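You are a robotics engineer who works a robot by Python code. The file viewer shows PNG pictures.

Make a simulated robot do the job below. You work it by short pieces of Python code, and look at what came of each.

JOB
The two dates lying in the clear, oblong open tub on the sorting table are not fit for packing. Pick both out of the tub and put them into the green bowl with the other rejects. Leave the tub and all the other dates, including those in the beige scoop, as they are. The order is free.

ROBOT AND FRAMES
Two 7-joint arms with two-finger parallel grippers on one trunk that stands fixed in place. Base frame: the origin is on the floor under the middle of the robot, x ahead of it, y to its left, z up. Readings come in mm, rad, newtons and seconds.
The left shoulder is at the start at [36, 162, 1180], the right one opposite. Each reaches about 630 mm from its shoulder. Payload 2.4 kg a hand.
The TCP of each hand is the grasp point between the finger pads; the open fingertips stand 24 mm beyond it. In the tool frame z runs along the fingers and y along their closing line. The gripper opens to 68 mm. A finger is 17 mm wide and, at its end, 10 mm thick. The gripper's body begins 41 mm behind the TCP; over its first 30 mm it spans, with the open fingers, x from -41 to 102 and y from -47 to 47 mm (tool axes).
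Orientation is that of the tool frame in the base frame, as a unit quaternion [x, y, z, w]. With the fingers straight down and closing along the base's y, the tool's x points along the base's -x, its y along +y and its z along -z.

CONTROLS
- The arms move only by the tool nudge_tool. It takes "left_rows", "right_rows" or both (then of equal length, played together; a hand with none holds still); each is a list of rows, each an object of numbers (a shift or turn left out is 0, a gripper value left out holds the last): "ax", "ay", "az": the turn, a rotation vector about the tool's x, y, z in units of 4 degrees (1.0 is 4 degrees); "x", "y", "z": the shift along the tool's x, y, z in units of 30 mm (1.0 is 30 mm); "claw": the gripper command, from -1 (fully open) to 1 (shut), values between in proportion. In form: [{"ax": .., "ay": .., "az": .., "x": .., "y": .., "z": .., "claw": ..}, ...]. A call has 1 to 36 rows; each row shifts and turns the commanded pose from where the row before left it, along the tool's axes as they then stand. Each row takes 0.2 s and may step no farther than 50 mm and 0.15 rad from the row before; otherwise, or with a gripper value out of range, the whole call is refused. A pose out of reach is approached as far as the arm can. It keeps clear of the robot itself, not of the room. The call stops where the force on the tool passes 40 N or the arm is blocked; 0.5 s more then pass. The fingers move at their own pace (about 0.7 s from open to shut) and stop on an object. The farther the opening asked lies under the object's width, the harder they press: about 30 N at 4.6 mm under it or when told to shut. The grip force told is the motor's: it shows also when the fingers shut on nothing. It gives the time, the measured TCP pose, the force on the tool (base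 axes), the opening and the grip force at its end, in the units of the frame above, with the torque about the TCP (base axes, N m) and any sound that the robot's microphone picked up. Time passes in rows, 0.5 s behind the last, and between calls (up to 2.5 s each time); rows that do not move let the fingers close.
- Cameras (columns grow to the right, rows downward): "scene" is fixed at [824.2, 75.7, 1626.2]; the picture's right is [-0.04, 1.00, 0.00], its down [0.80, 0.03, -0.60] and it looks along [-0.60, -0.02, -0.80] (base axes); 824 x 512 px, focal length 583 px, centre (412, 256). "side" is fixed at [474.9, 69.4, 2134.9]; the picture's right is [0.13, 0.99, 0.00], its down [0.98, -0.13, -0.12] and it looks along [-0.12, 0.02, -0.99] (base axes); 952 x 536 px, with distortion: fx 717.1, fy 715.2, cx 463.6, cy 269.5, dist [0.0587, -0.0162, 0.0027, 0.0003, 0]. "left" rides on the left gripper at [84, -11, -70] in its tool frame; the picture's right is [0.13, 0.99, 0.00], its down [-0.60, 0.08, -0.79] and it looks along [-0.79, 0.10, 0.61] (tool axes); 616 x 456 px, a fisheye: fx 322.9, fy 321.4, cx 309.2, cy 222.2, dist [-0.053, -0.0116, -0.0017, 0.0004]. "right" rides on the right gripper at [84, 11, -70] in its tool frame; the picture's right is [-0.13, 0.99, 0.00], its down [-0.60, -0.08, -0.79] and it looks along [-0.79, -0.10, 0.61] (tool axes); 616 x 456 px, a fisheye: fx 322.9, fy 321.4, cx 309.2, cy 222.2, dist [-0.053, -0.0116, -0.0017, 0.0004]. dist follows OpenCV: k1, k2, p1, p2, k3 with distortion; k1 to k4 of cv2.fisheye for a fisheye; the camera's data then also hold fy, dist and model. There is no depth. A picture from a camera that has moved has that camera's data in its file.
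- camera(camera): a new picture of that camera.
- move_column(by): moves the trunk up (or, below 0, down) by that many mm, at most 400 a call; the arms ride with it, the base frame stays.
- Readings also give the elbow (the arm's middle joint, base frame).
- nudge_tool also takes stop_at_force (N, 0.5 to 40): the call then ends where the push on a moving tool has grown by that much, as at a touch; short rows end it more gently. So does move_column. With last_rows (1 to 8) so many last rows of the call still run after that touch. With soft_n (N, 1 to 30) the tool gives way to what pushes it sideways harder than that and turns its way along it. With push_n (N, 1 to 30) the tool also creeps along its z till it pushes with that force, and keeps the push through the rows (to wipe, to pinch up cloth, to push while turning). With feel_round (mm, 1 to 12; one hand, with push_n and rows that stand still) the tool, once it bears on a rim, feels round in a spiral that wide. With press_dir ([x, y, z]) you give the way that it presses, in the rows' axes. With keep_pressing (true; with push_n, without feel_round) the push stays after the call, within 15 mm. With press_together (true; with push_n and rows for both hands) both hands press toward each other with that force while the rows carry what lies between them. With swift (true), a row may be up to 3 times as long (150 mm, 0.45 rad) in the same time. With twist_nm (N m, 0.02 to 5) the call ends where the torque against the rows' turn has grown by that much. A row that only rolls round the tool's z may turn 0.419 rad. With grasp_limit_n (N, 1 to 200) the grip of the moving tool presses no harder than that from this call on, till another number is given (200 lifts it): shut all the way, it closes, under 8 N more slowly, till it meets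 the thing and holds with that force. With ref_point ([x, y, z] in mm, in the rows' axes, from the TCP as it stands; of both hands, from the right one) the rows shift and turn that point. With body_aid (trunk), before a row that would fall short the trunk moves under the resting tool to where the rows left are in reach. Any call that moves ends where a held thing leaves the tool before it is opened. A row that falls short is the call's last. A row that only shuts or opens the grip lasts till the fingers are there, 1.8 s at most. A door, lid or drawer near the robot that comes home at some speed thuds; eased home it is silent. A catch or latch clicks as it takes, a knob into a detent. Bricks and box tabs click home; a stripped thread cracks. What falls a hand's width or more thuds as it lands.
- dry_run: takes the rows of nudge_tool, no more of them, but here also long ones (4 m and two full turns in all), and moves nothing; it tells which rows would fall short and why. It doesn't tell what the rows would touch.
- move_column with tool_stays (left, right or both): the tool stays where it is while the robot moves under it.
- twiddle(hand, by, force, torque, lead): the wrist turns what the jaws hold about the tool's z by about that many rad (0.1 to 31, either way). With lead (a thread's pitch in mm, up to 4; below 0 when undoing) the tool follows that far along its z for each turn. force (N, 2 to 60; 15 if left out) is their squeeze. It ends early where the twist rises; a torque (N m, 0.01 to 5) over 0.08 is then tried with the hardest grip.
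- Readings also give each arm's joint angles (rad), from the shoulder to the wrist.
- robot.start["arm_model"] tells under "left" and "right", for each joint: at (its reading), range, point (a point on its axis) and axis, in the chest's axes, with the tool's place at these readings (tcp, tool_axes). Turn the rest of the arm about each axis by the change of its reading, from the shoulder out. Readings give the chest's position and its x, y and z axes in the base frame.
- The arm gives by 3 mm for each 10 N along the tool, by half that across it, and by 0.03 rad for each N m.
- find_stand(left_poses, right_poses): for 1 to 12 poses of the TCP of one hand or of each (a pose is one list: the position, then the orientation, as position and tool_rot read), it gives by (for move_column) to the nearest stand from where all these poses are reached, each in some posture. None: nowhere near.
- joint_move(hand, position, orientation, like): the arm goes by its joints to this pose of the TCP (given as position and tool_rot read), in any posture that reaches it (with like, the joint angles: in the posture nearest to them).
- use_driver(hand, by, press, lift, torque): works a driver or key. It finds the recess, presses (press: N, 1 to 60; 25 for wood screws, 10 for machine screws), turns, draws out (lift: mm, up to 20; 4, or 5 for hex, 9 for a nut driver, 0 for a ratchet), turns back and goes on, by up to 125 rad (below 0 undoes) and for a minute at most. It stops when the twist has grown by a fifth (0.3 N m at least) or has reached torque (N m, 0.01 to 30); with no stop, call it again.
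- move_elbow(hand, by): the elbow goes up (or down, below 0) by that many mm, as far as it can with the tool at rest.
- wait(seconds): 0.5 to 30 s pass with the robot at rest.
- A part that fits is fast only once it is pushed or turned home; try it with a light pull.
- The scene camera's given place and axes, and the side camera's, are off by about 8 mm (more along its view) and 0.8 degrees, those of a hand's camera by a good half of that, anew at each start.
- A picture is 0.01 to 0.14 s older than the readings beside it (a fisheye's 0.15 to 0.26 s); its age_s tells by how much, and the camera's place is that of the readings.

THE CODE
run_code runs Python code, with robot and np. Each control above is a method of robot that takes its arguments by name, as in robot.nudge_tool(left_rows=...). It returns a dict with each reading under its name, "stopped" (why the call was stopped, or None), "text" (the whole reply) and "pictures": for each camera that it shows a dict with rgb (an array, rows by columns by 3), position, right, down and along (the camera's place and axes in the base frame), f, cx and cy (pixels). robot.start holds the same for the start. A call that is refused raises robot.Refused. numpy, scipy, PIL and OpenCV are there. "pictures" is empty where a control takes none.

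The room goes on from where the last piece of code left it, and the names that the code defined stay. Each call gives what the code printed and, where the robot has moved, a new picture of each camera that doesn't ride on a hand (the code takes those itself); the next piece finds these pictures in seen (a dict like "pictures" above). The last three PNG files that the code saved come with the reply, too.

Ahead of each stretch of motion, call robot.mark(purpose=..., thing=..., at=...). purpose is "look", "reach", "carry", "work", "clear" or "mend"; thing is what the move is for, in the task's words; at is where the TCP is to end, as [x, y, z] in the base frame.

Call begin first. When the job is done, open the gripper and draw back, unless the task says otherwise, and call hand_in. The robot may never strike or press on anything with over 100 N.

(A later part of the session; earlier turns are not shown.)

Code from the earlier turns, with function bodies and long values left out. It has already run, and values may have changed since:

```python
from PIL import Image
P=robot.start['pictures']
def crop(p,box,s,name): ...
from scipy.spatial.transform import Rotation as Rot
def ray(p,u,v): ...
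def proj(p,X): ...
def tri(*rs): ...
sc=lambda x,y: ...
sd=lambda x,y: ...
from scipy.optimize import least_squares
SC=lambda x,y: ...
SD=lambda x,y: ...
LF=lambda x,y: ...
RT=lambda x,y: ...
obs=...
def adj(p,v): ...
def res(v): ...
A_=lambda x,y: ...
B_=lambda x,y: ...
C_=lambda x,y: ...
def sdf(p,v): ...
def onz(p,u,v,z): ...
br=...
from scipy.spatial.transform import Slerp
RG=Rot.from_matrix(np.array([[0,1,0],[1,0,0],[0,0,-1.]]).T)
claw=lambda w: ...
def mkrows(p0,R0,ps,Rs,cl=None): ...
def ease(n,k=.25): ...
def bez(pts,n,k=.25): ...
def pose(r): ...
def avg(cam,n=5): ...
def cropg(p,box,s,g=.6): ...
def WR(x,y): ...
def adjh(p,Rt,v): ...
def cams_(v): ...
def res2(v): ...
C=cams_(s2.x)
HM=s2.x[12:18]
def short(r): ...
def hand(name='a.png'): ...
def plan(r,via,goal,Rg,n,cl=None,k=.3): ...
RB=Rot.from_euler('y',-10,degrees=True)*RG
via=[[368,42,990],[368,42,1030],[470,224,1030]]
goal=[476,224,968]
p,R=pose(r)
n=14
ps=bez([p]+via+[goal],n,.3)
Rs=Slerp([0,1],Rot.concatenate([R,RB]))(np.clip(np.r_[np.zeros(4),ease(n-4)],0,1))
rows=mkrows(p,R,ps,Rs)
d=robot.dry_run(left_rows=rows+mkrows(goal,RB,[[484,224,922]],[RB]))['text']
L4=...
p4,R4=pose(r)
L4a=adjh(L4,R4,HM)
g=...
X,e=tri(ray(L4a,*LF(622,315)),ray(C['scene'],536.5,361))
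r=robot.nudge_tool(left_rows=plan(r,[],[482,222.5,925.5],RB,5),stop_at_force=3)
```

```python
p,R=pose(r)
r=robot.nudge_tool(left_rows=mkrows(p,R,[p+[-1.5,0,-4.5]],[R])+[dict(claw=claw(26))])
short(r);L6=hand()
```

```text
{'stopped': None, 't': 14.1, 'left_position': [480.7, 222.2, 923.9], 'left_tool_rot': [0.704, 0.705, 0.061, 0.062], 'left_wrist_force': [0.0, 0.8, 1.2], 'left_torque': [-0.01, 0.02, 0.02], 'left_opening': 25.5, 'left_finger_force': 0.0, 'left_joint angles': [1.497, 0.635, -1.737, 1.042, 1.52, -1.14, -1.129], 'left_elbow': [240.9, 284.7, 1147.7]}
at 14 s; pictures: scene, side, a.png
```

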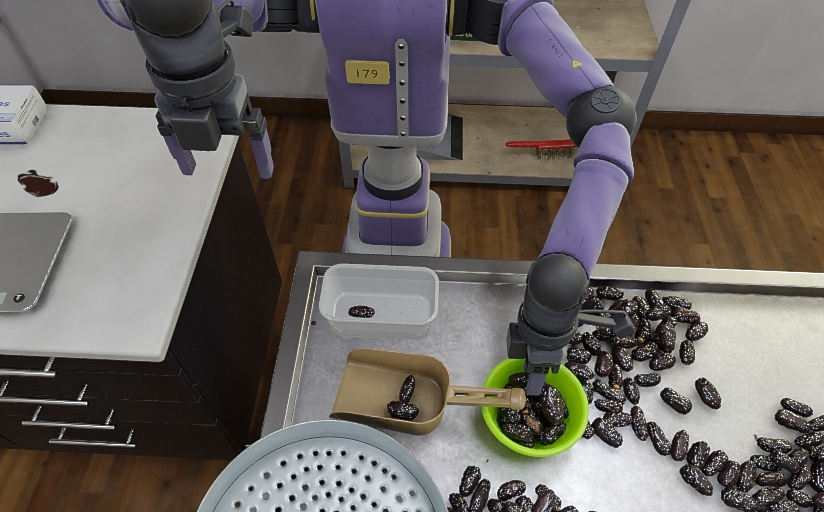

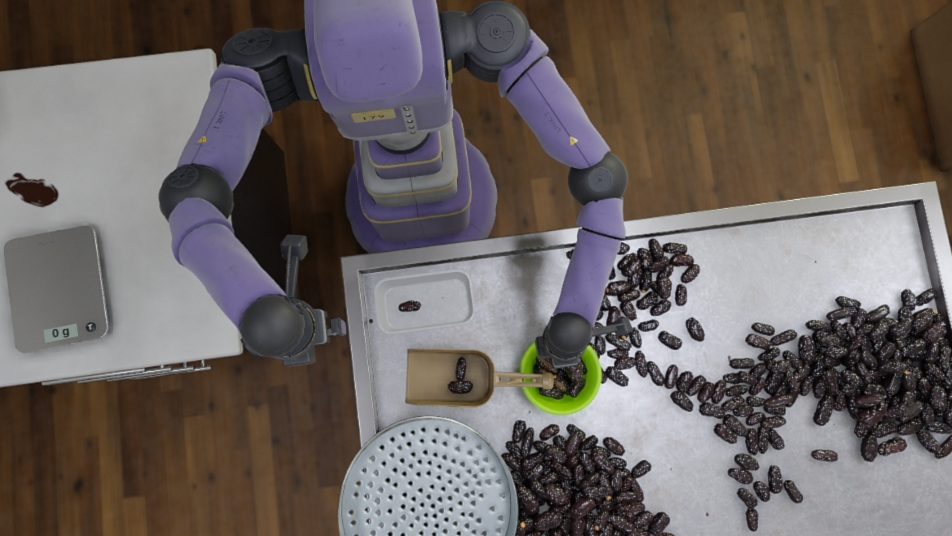

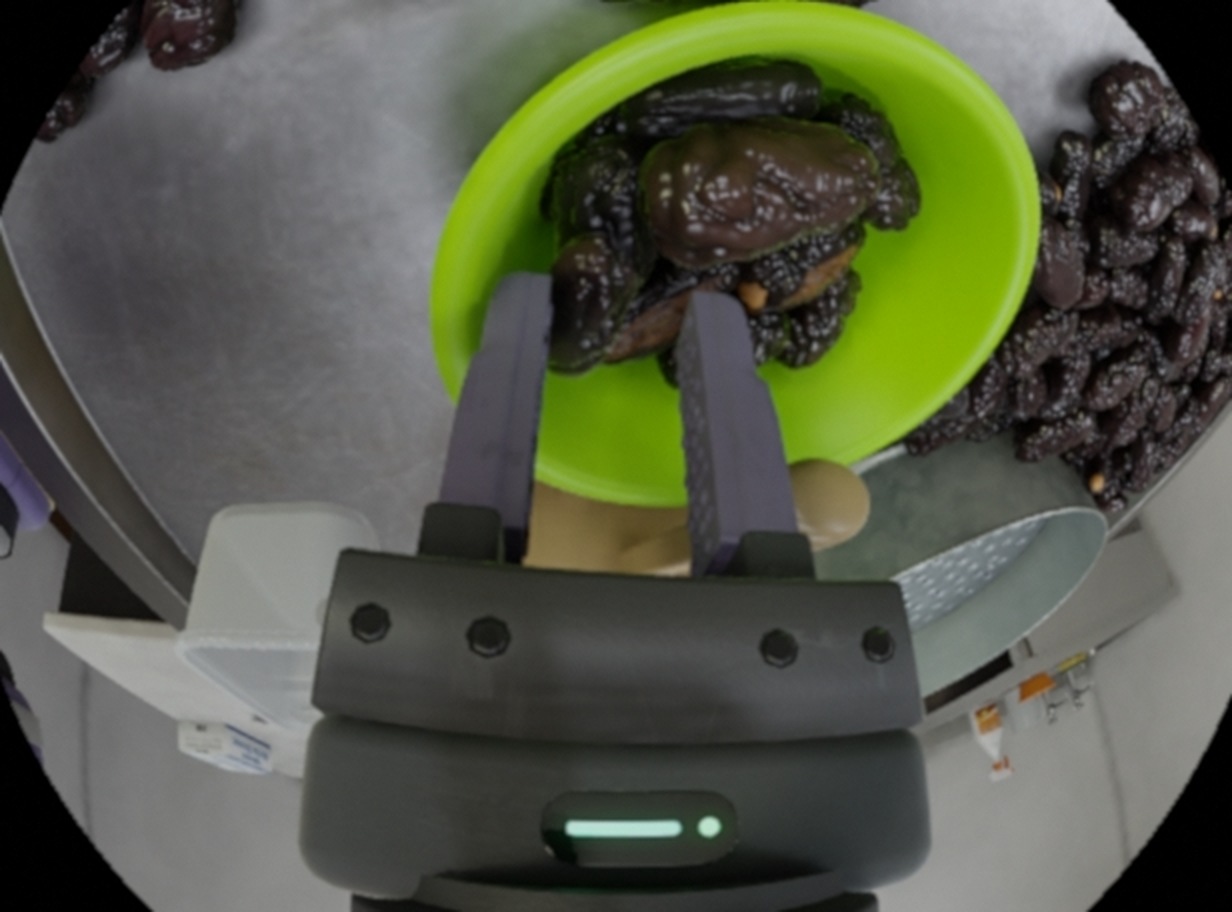

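```python
p,R=pose(r);n=15
via=[[481,222,1020],[440,170,1020],[367,-19,1060]];goal=[367,-19,940]
ps=bez([p]+via+[goal],n,.3);print(ps.round(0))
Rs=Slerp([0,1],Rot.concatenate([R,RG]))(np.clip(np.r_[np.zeros(3),ease(n-5),1,1],0,1))
rows=mkrows(p,R,ps,Rs,[None]*6+[claw(38)]*(n-6))
d=robot.dry_run(left_rows=rows)['text'];print(d)
if d.startswith('every'):
    robot.mark(purpose='reach',thing='second date in the clear tub',at=[367,-19.5,882])
    r=robot.nudge_tool(left_rows=rows);short(r);L7=hand()
```

```text
[[ 481.  222.  928.]
 [ 480.  222.  939.]
 [ 478.  218.  958.]
 [ 472.  208.  981.]
 [ 458.  184. 1002.]
 [ 443.  155. 1013.]
 [ 429.  125. 1019.]
 [ 414.   93. 1021.]
 [ 400.   62. 1019.]
 [ 387.   31. 1010.]
 [ 376.    3.  994.]
 [ 370.  -12.  973.]
 [ 367.  -18.  955.]
 [ 367.  -19.  944.]
 [ 367.  -19.  940.]]
every row is in reach
{'stopped': None, 't': 17.4, 'left_position': [366.5, -20.9, 937.8], 'left_tool_rot': [0.706, 0.709, 0.004, -0.002], 'left_wrist_force': [0.3, 0.8, -0.3], 'left_torque': [-0.03, -0.03, 0.01], 'left_opening': 37.5, 'left_finger_force': 0.0, 'left_joint angles': [1.559, 0.169, -1.778, 1.44, 1.513, -1.347, -0.278], 'left_elbow': [274.3, 177.2, 1157.1]}
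at 17 s; pictures: scene, side, a.png
```

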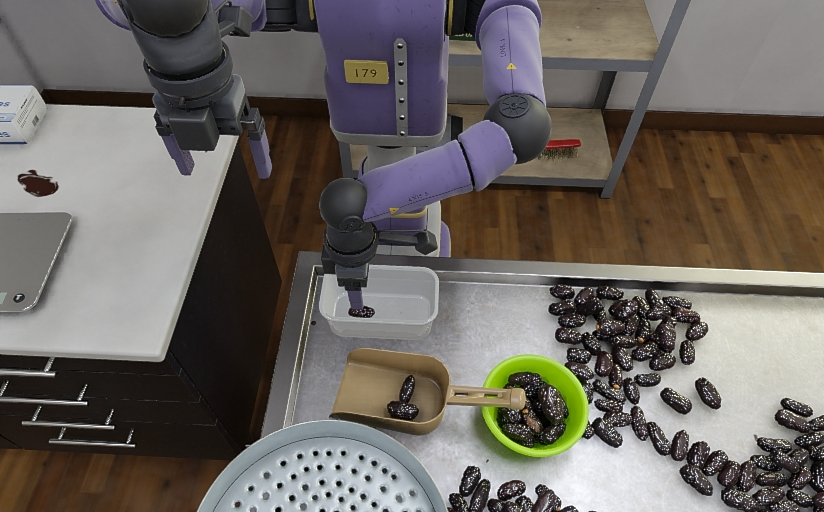

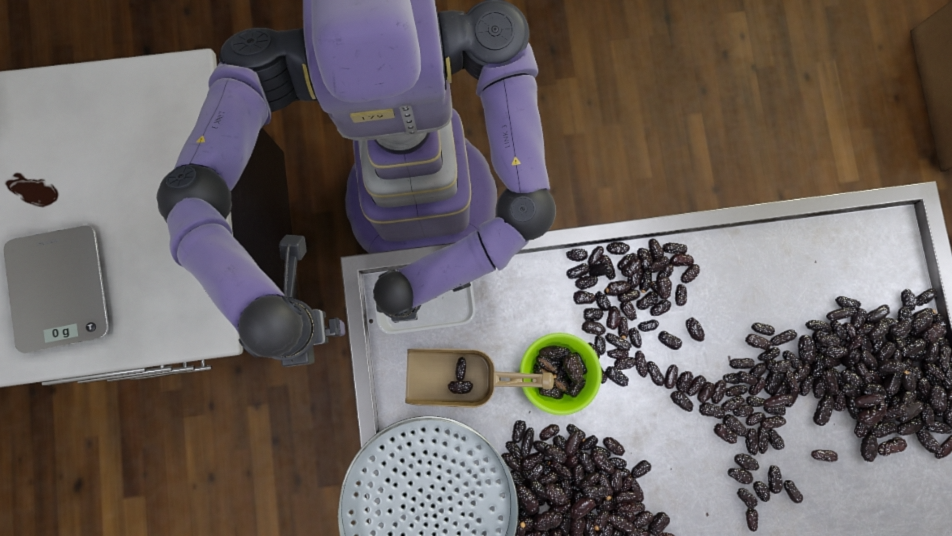

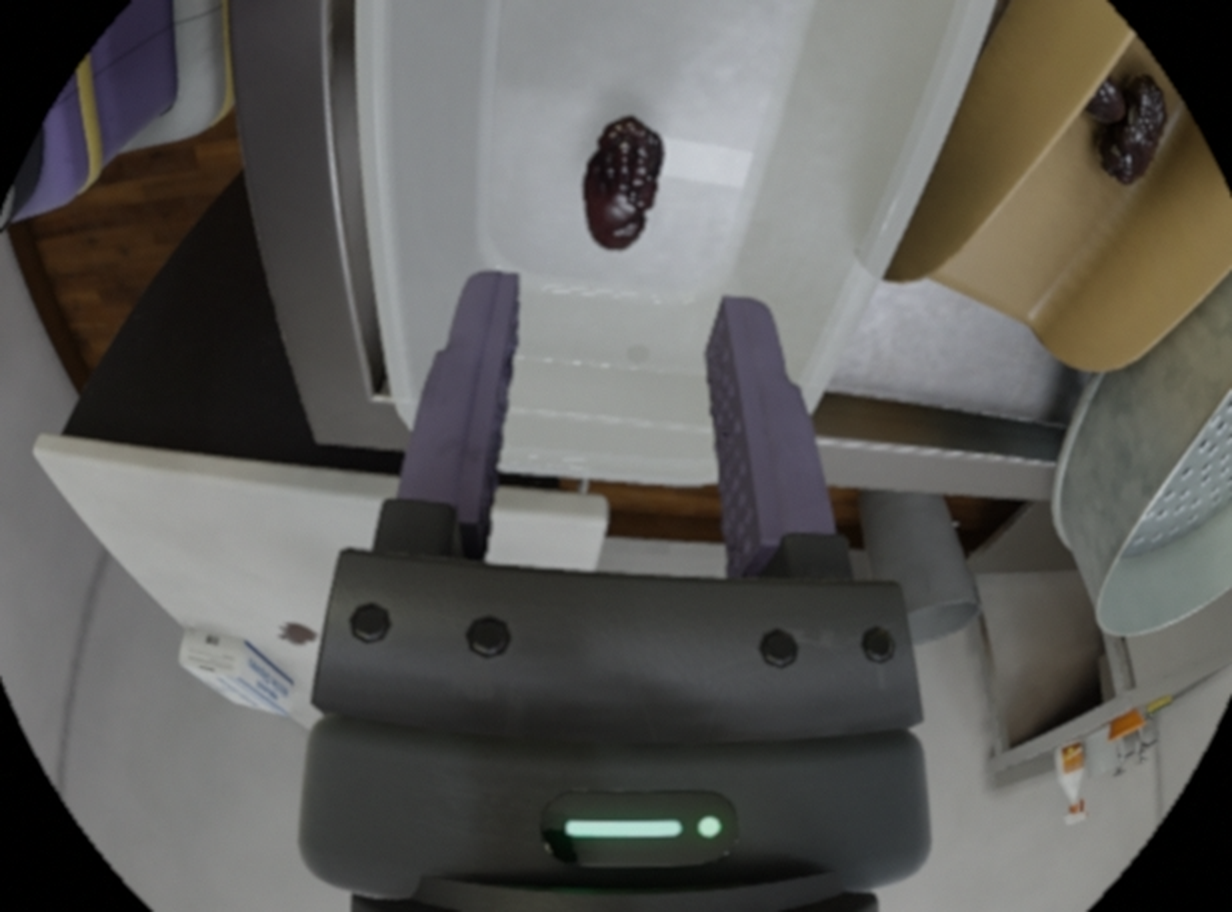

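```python
print(onz(adjh(L7,pose(r)[1],HM),*LF(624,183),862.5))
r=robot.nudge_tool(left_rows=plan(r,[],[367,-19.8,881.5],RG,5))
short(r);L8=hand()
W=Image.new('RGB',(1440,720))
W.paste(cropg(avg('scene'),(476,350,596,470),6),(0,0))
W.paste(cropg(avg('side'),(516,331,606,421),8),(720,0))
W.save('b.png')
```

```text
[369.18100825 -19.01083945 862.5       ]
{'stopped': None, 't': 19.0, 'left_position': [368.0, -18.7, 880.3], 'left_tool_rot': [0.708, 0.707, 0.0, 0.001], 'left_wrist_force': [0.3, -0.6, -0.3], 'left_torque': [-0.01, 0.04, -0.03], 'left_opening': 37.5, 'left_finger_force': 0.2, 'left_joint angles': [1.421, 0.134, -1.829, 1.321, 1.421, -1.241, -0.332], 'left_elbow': [269.8, 169.4, 1125.0]}
at 19 s; pictures: scene, side, a.png, b.png
```

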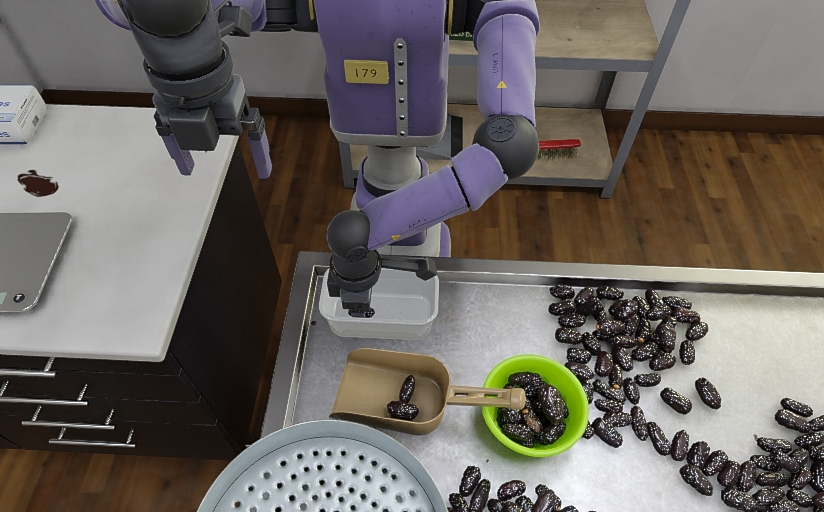

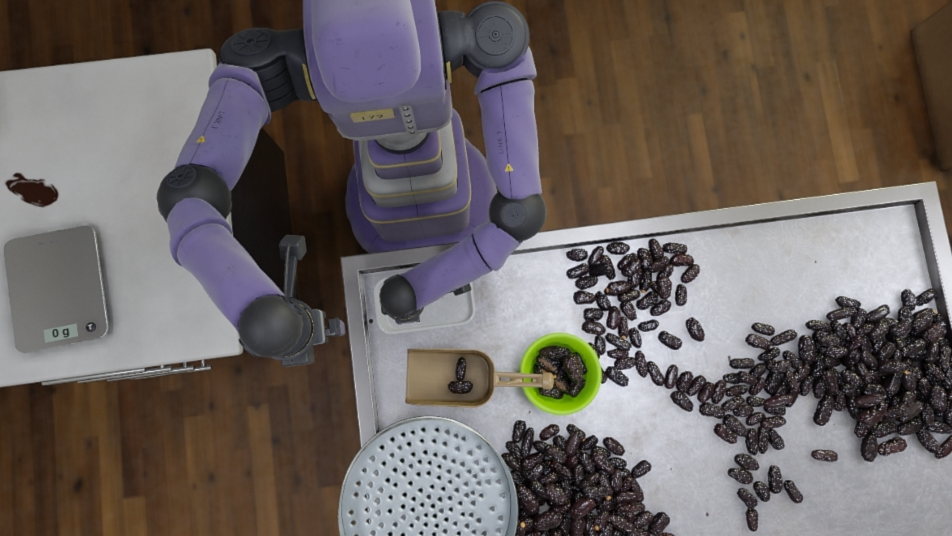

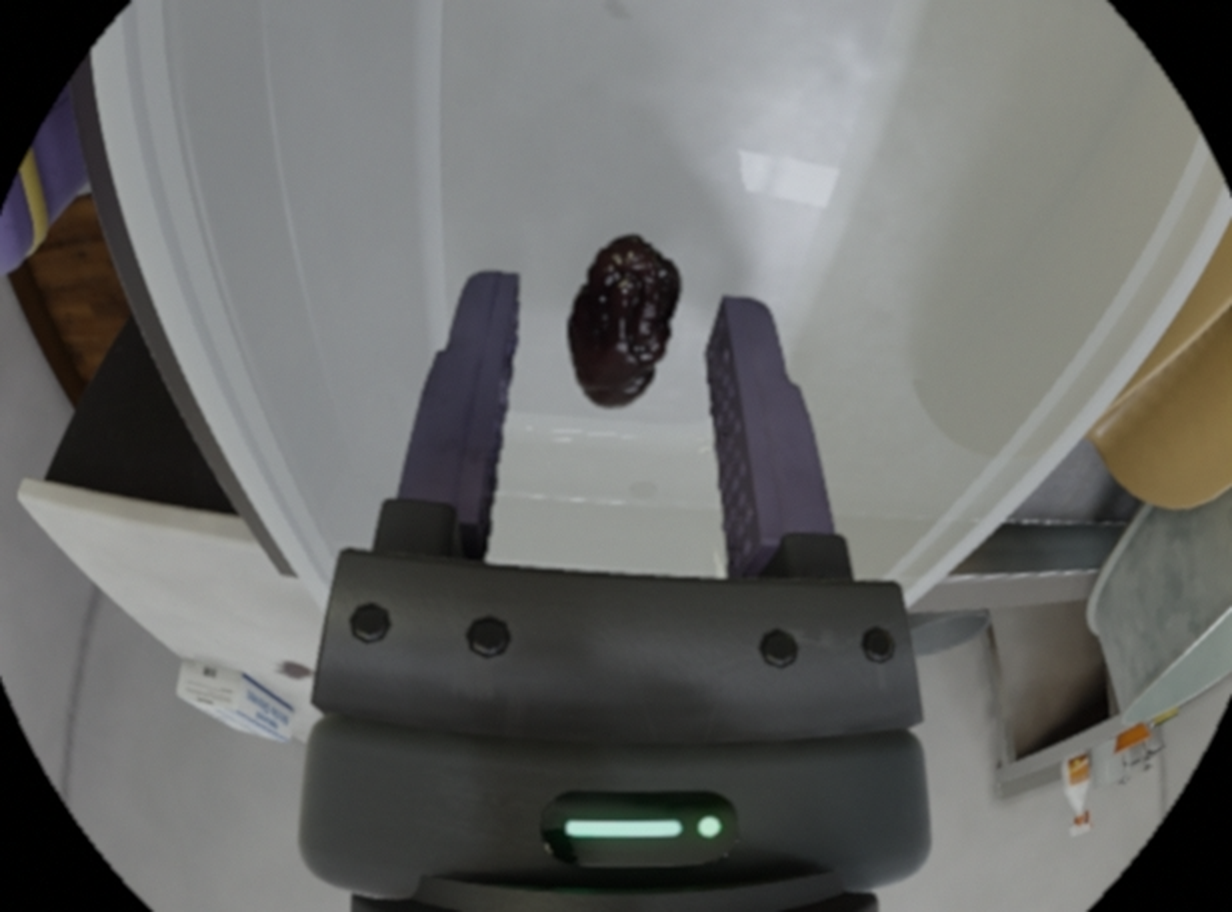

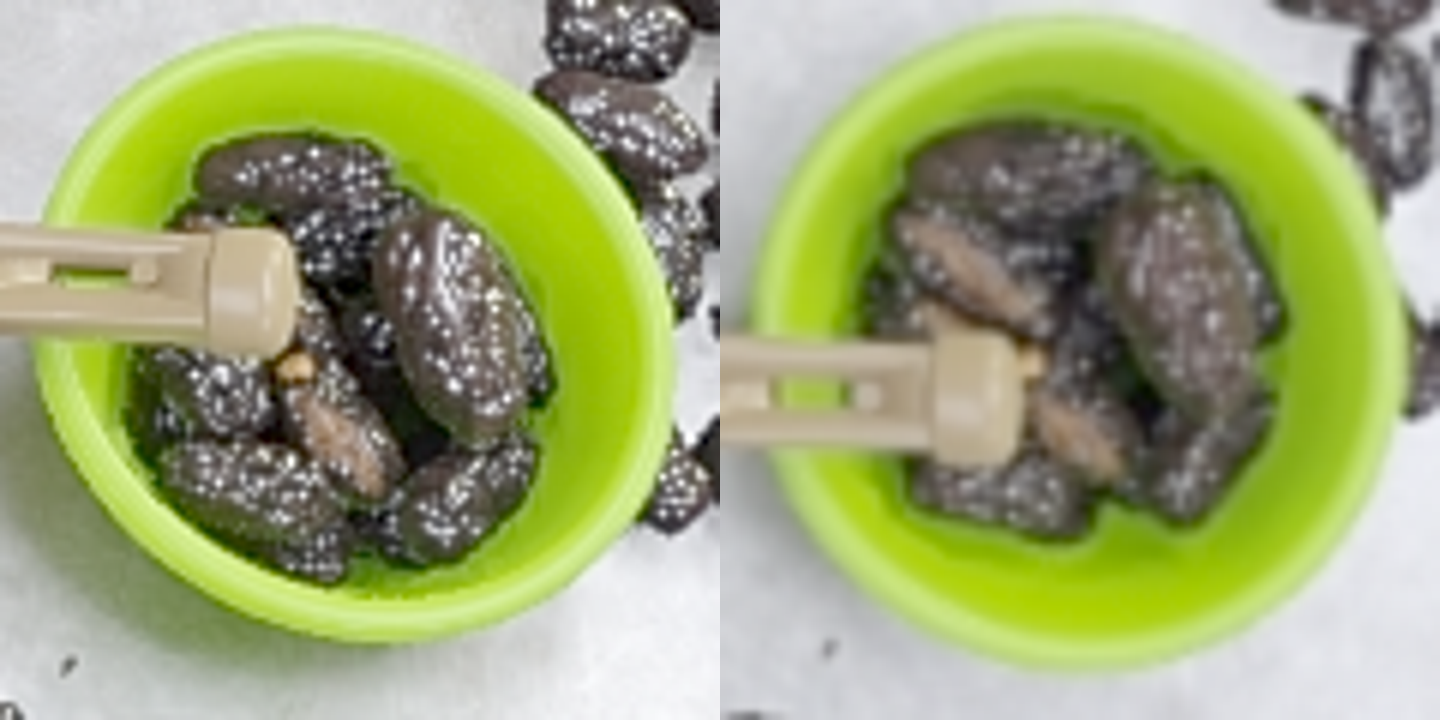

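```python
r=robot.nudge_tool(left_rows=[dict(claw=1)],grasp_limit_n=10)
short(r);L9=hand()
for n,pts in dict(first=[(292,172),(1015,165)],big=[(450,325),(1180,295)],mid=[(340,435),(1085,420)],lr=[(468,500),(1212,455)],ll=[(245,490),(1003,492)],rim=[(354,334),(1080,341)]).items():
    print(n,tri(*[WR(*q) for q in pts]))
RF=Rot.from_euler('y',-30,degrees=True)*RG
p,R=pose(r);n=17
via=[[368,-19,1000],[368,-19,1030],[440,240,1030],[538,232,1025]];goal=[542,230,970]
ps=bez([p]+via+[goal],n,.3)
Rs=Slerp([0,1],Rot.concatenate([R,RF]))(np.clip(np.r_[np.zeros(5),ease(n-7),1,1],0,1))
print(np.c_[ps,ps+Rs.apply([0,0,20])].round(0))
rows=mkrows(p,R,ps,Rs)
print(robot.dry_run(left_rows=rows+mkrows(goal,RF,[[547,229,922]],[RF]))['text'])
```

```text
{'stopped': None, 't': 21.3, 'left_position': [368.4, -19.0, 880.4], 'left_tool_rot': [0.707, 0.707, -0.003, 0.0], 'left_wrist_force': [-0.1, -0.3, -0.4], 'left_mean force': [-0.05, -0.08, -0.09], 'left_torque': [-0.01, 0.02, 0.02], 'left_opening': 15.7, 'left_finger_force': 8.4, 'left_joint angles': [1.419, 0.133, -1.824, 1.314, 1.424, -1.243, -0.34], 'left_elbow': [268.6, 167.6, 1126.5]}
first (array([479.1, 215.2, 895.1]), [1.4, 1.4])
big (array([511.2, 247.6, 889.5]), [0.4, 0.4])
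mid (array([534.9, 223.6, 883. ]), [1.2, 1.2])
lr (array([546.1, 250.7, 877.7]), [0.6, 0.6])
ll (array([547.7, 203.2, 881.6]), [2.0, 2.0])
rim (array([517.8, 224.2, 898.3]), [0.1, 0.1])
[[ 368.  -19.  884.  368.  -19.  864.]
 [ 368.  -19.  894.  368.  -19.  874.]
 [ 368.  -19.  912.  368.  -19.  892.]
 [ 369.  -16.  936.  369.  -16.  916.]
 [ 372.   -6.  966.  372.   -6.  946.]
 [ 381.   18.  991.  381.   18.  971.]
 [ 393.   48. 1005.  394.   48.  985.]
 [ 408.   80. 1014.  410.   80.  994.]
 [ 424.  111. 1018.  428.  111.  999.]
 [ 442.  142. 1020.  447.  142. 1001.]
 [ 462.  171. 1020.  469.  171. 1001.]
 [ 485.  198. 1016.  493.  198.  997.]
 [ 509.  218. 1008.  518.  218.  991.]
 [ 528.  228.  997.  537.  228.  979.]
 [ 538.  230.  983.  548.  230.  966.]
 [ 542.  230.  973.  552.  230.  956.]
 [ 542.  230.  970.  552.  230.  953.]]
every row is in reach
at 21 s; pictures: scene, side, a.png
```

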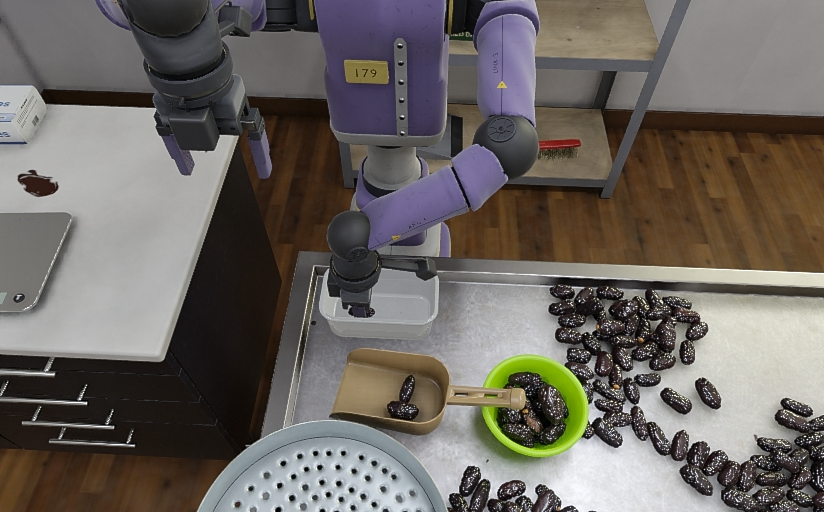

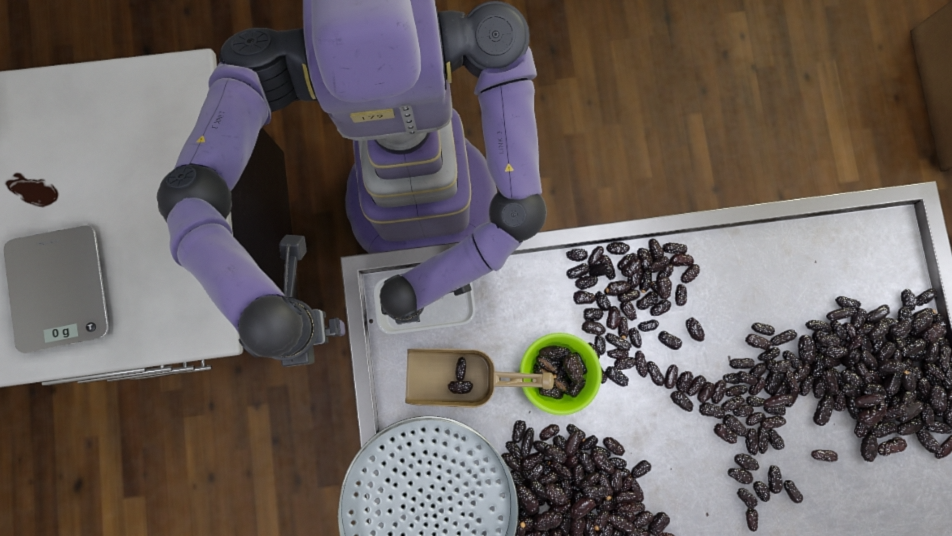

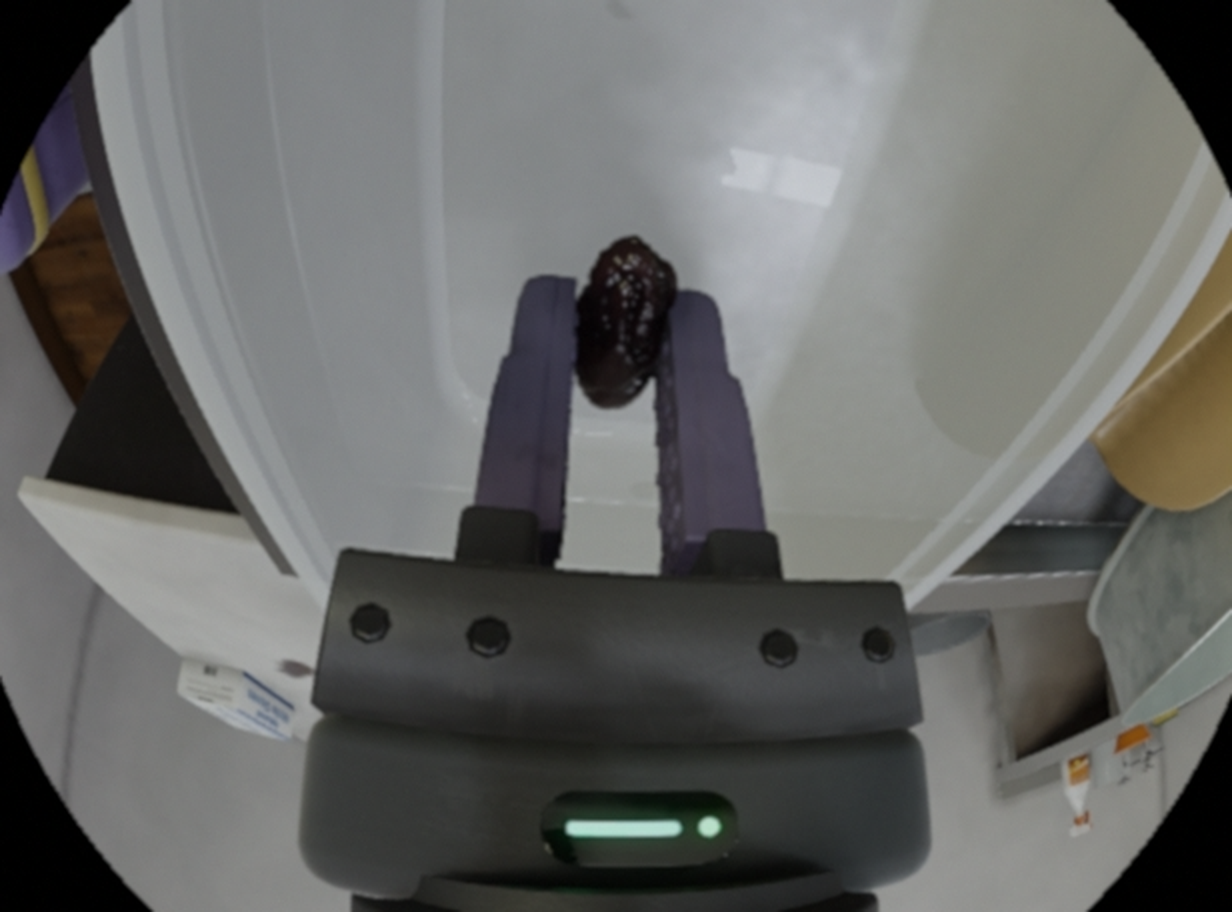

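```python
robot.mark(purpose='carry',thing='second date to the green bowl',at=[545,228,926])
r=robot.nudge_tool(left_rows=rows);short(r);L10=hand()
```

```text
{'stopped': None, 't': 25.7, 'left_position': [542.6, 230.1, 972.0], 'left_tool_rot': [0.685, 0.681, 0.181, 0.185], 'left_wrist_force': [-0.2, -0.5, 0.4], 'left_torque': [0.0, 0.0, 0.03], 'left_opening': 15.7, 'left_finger_force': 8.2, 'left_joint angles': [1.562, 0.644, -1.726, 1.025, 1.386, -0.883, -1.093], 'left_elbow': [241.8, 283.1, 1160.0]}
at 26 s; pictures: scene, side, a.png
```

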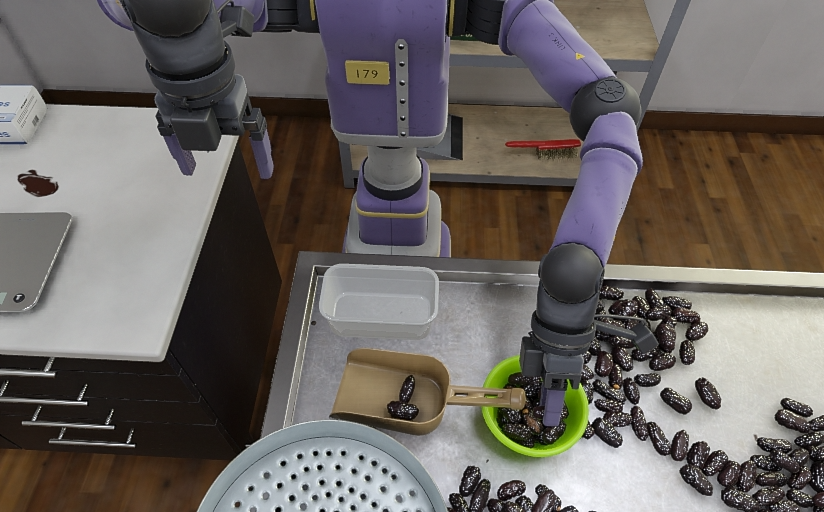

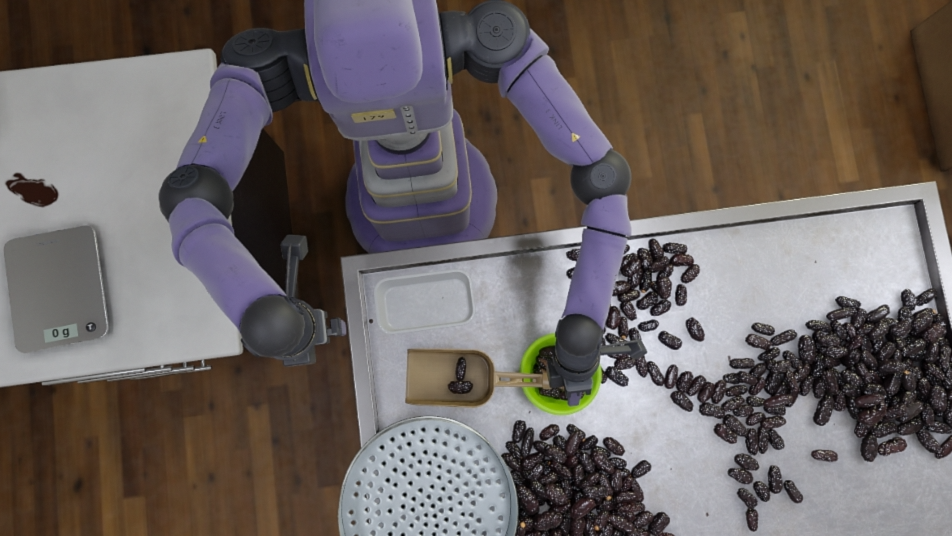

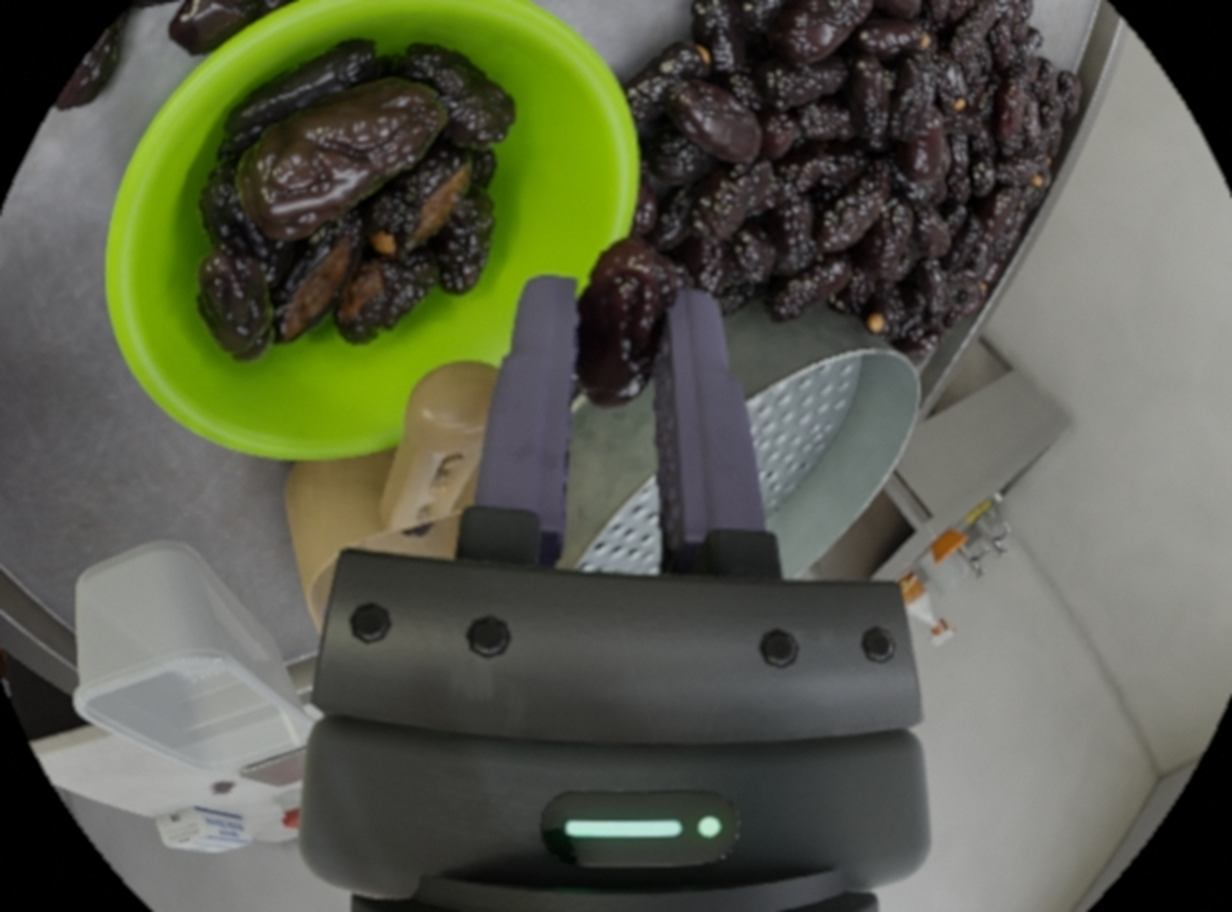

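```python
r=robot.nudge_tool(left_rows=plan(r,[],[546.5,229,926.5],RF,5),stop_at_force=3)
short(r);L11=hand()
```

```text
{'stopped': None, 't': 28.0, 'left_position': [545.9, 228.2, 925.2], 'left_tool_rot': [0.682, 0.683, 0.186, 0.183], 'left_wrist_force': [0.1, 0.1, -0.3], 'left_torque': [0.02, 0.0, 0.0], 'left_opening': 15.7, 'left_finger_force': 8.4, 'left_joint angles': [1.443, 0.564, -1.717, 0.874, 1.37, -0.778, -1.126], 'left_elbow': [246.7, 267.7, 1136.0]}
at 28 s; pictures: scene, side, a.png
```

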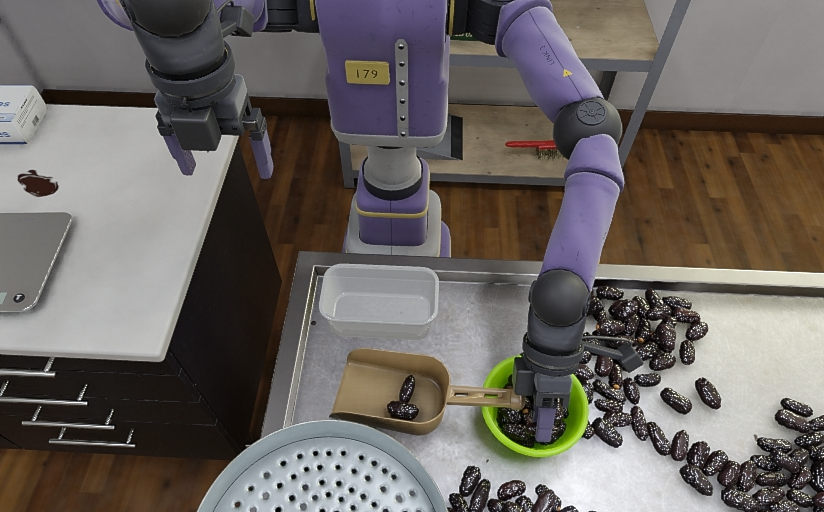

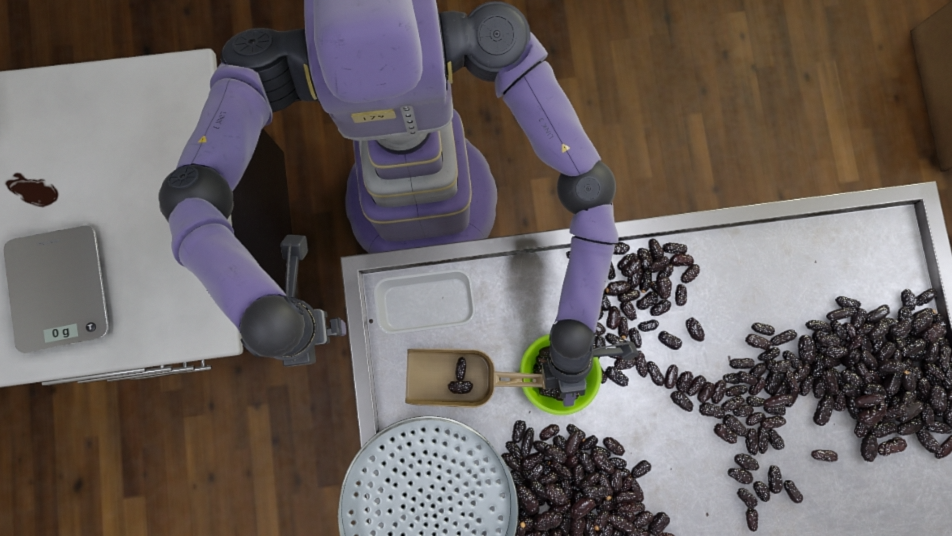

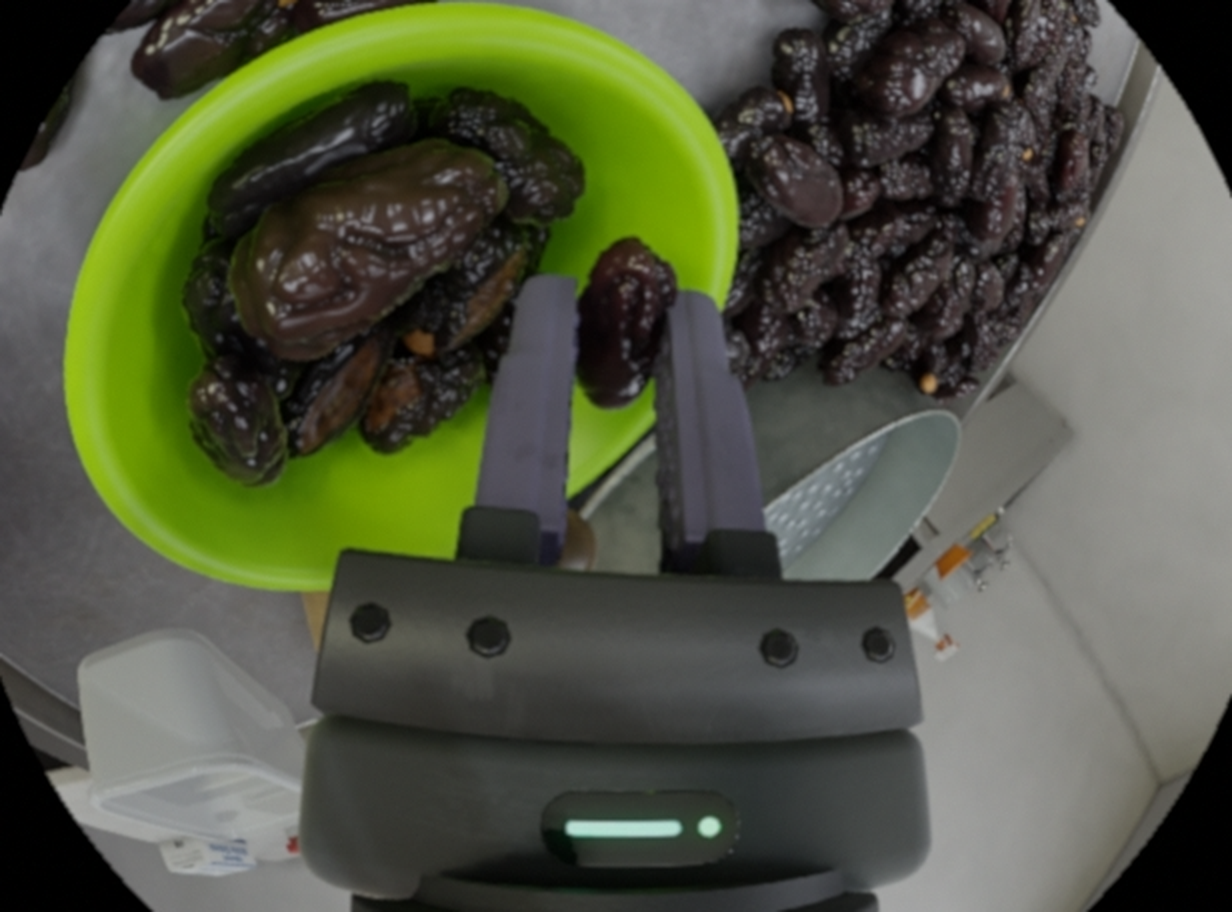

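```python
robot.mark(purpose='clear',thing='second date in the green bowl',at=[546,228,925])
r=robot.nudge_tool(left_rows=[dict(claw=claw(25))])
short(r);L12=hand()
```

```text
{'stopped': None, 't': 28.6, 'left_position': [546.9, 228.3, 925.6], 'left_tool_rot': [0.682, 0.683, 0.185, 0.182], 'left_wrist_force': [0.3, 0.0, -0.4], 'left_mean force': [0.17, 0.2, -0.03], 'left_torque': [0.03, 0.0, -0.03], 'left_opening': 25.3, 'left_finger_force': 0.1, 'left_joint angles': [1.443, 0.56, -1.716, 0.871, 1.374, -0.782, -1.131], 'left_elbow': [247.5, 269.7, 1132.8]}
at 29 s; pictures: scene, side, a.png
```

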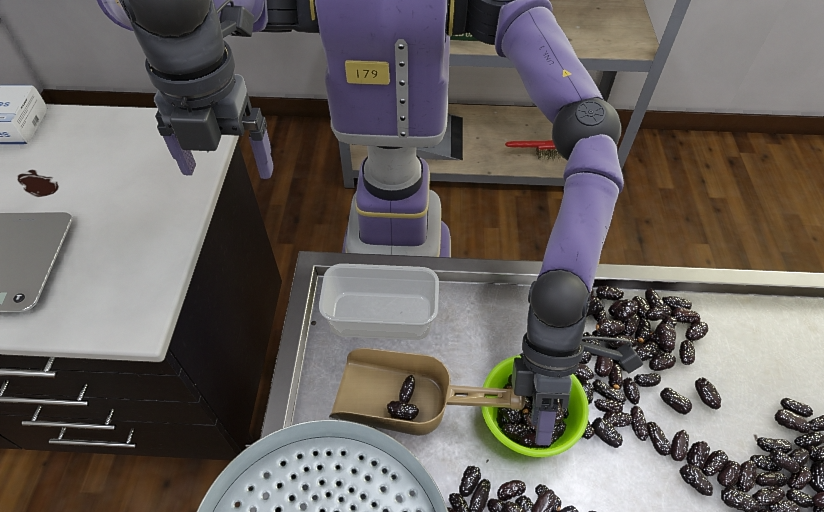

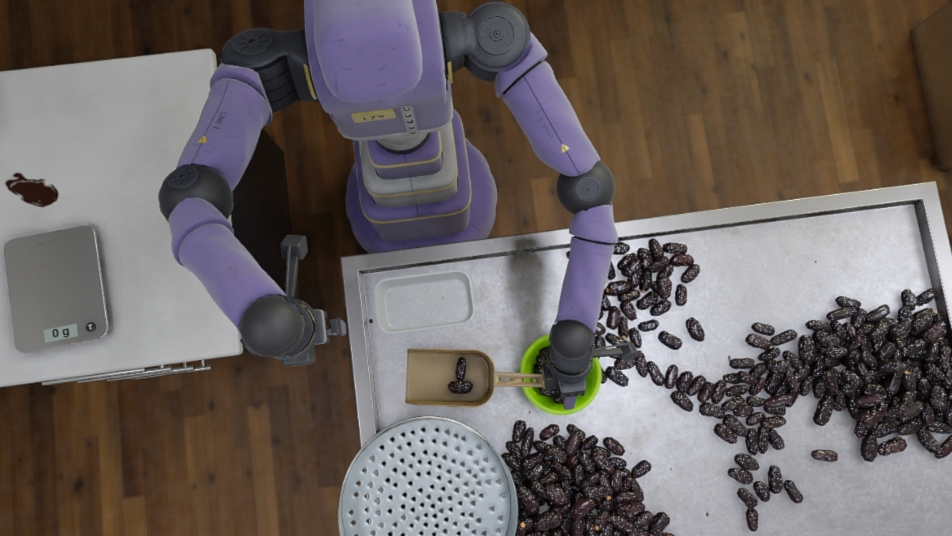

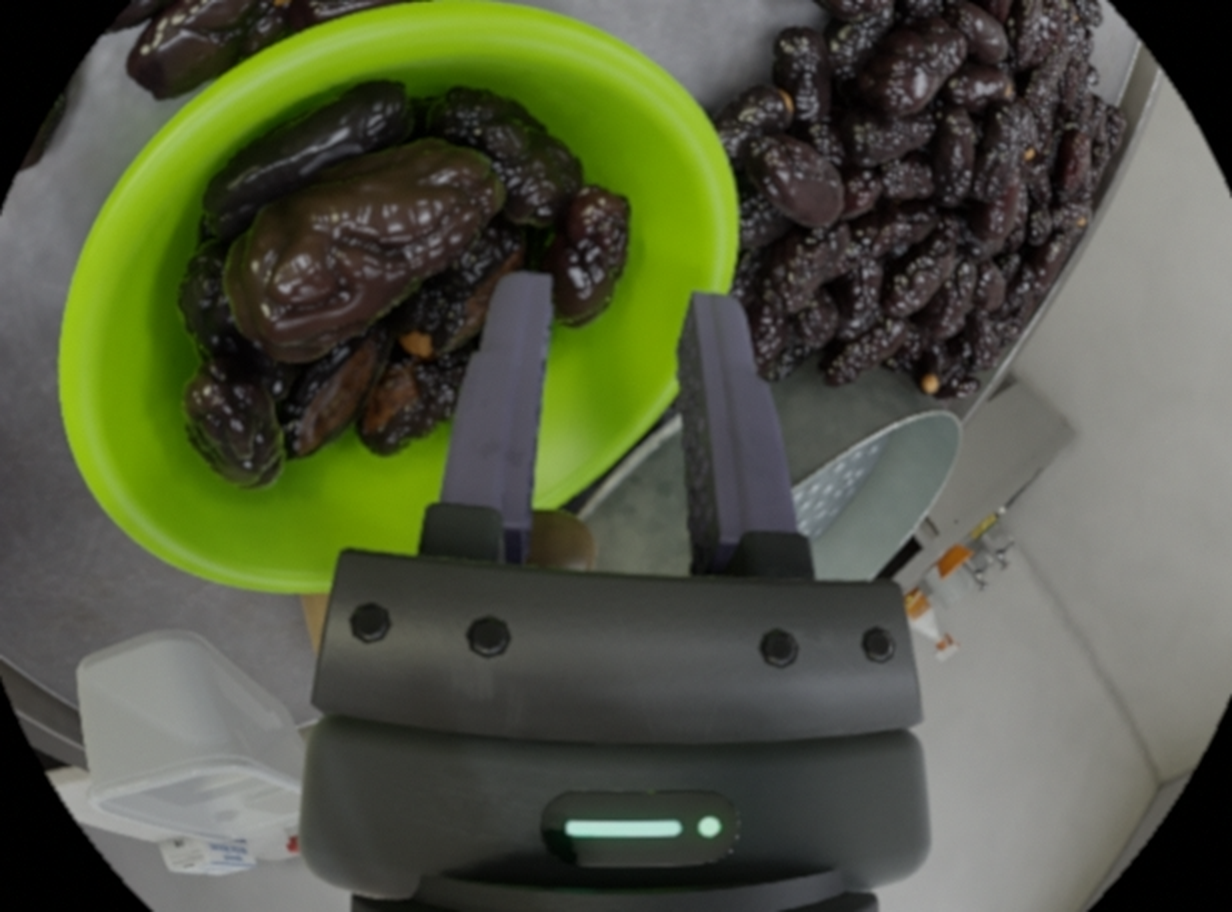

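```python
goal=[440,232,1080];n=9
rows=plan(r,[[540,232,1030]],goal,Rot.from_euler('y',-15,degrees=True)*RG,n,[None]*4+[-1]*(n-4))
robot.mark(purpose='clear',thing='green bowl',at=goal)
r=robot.nudge_tool(left_rows=rows);short(r);L13=hand()
W=Image.new('RGB',(1500,1200))
for j,(c,box) in enumerate([('scene',(290,240,790,512)),('side',(340,230,840,536))]):
    for i,q in enumerate([P[c],robot.camera(camera=c)['pictures'][c]]):
        im=Image.fromarray(q['rgb']).crop(box);W.paste(im.resize((750,int(im.height*1.5)),Image.LANCZOS),(750*i,410*j))
W=W.crop((0,0,1500,870));W.save('b.png')
W=Image.new('RGB',(1440,720))
W.paste(cropg(avg('scene'),(476,350,596,470),6),(0,0))
W.paste(cropg(avg('side'),(516,331,606,421),8),(720,0))
W.save('c.png')
```

```text
{'stopped': None, 't': 31.6, 'left_position': [439.0, 231.5, 1079.0], 'left_tool_rot': [0.7, 0.702, 0.092, 0.092], 'left_wrist_force': [-0.1, -0.5, 0.4], 'left_torque': [0.0, 0.0, -0.01], 'left_opening': 68.2, 'left_finger_force': 0.0, 'left_joint angles': [1.869, 0.93, -1.66, 1.552, 1.553, -1.454, -0.942], 'left_elbow': [197.7, 338.0, 1216.7]}
at 32 s; pictures: scene, side, a.png, b.png, c.png
```

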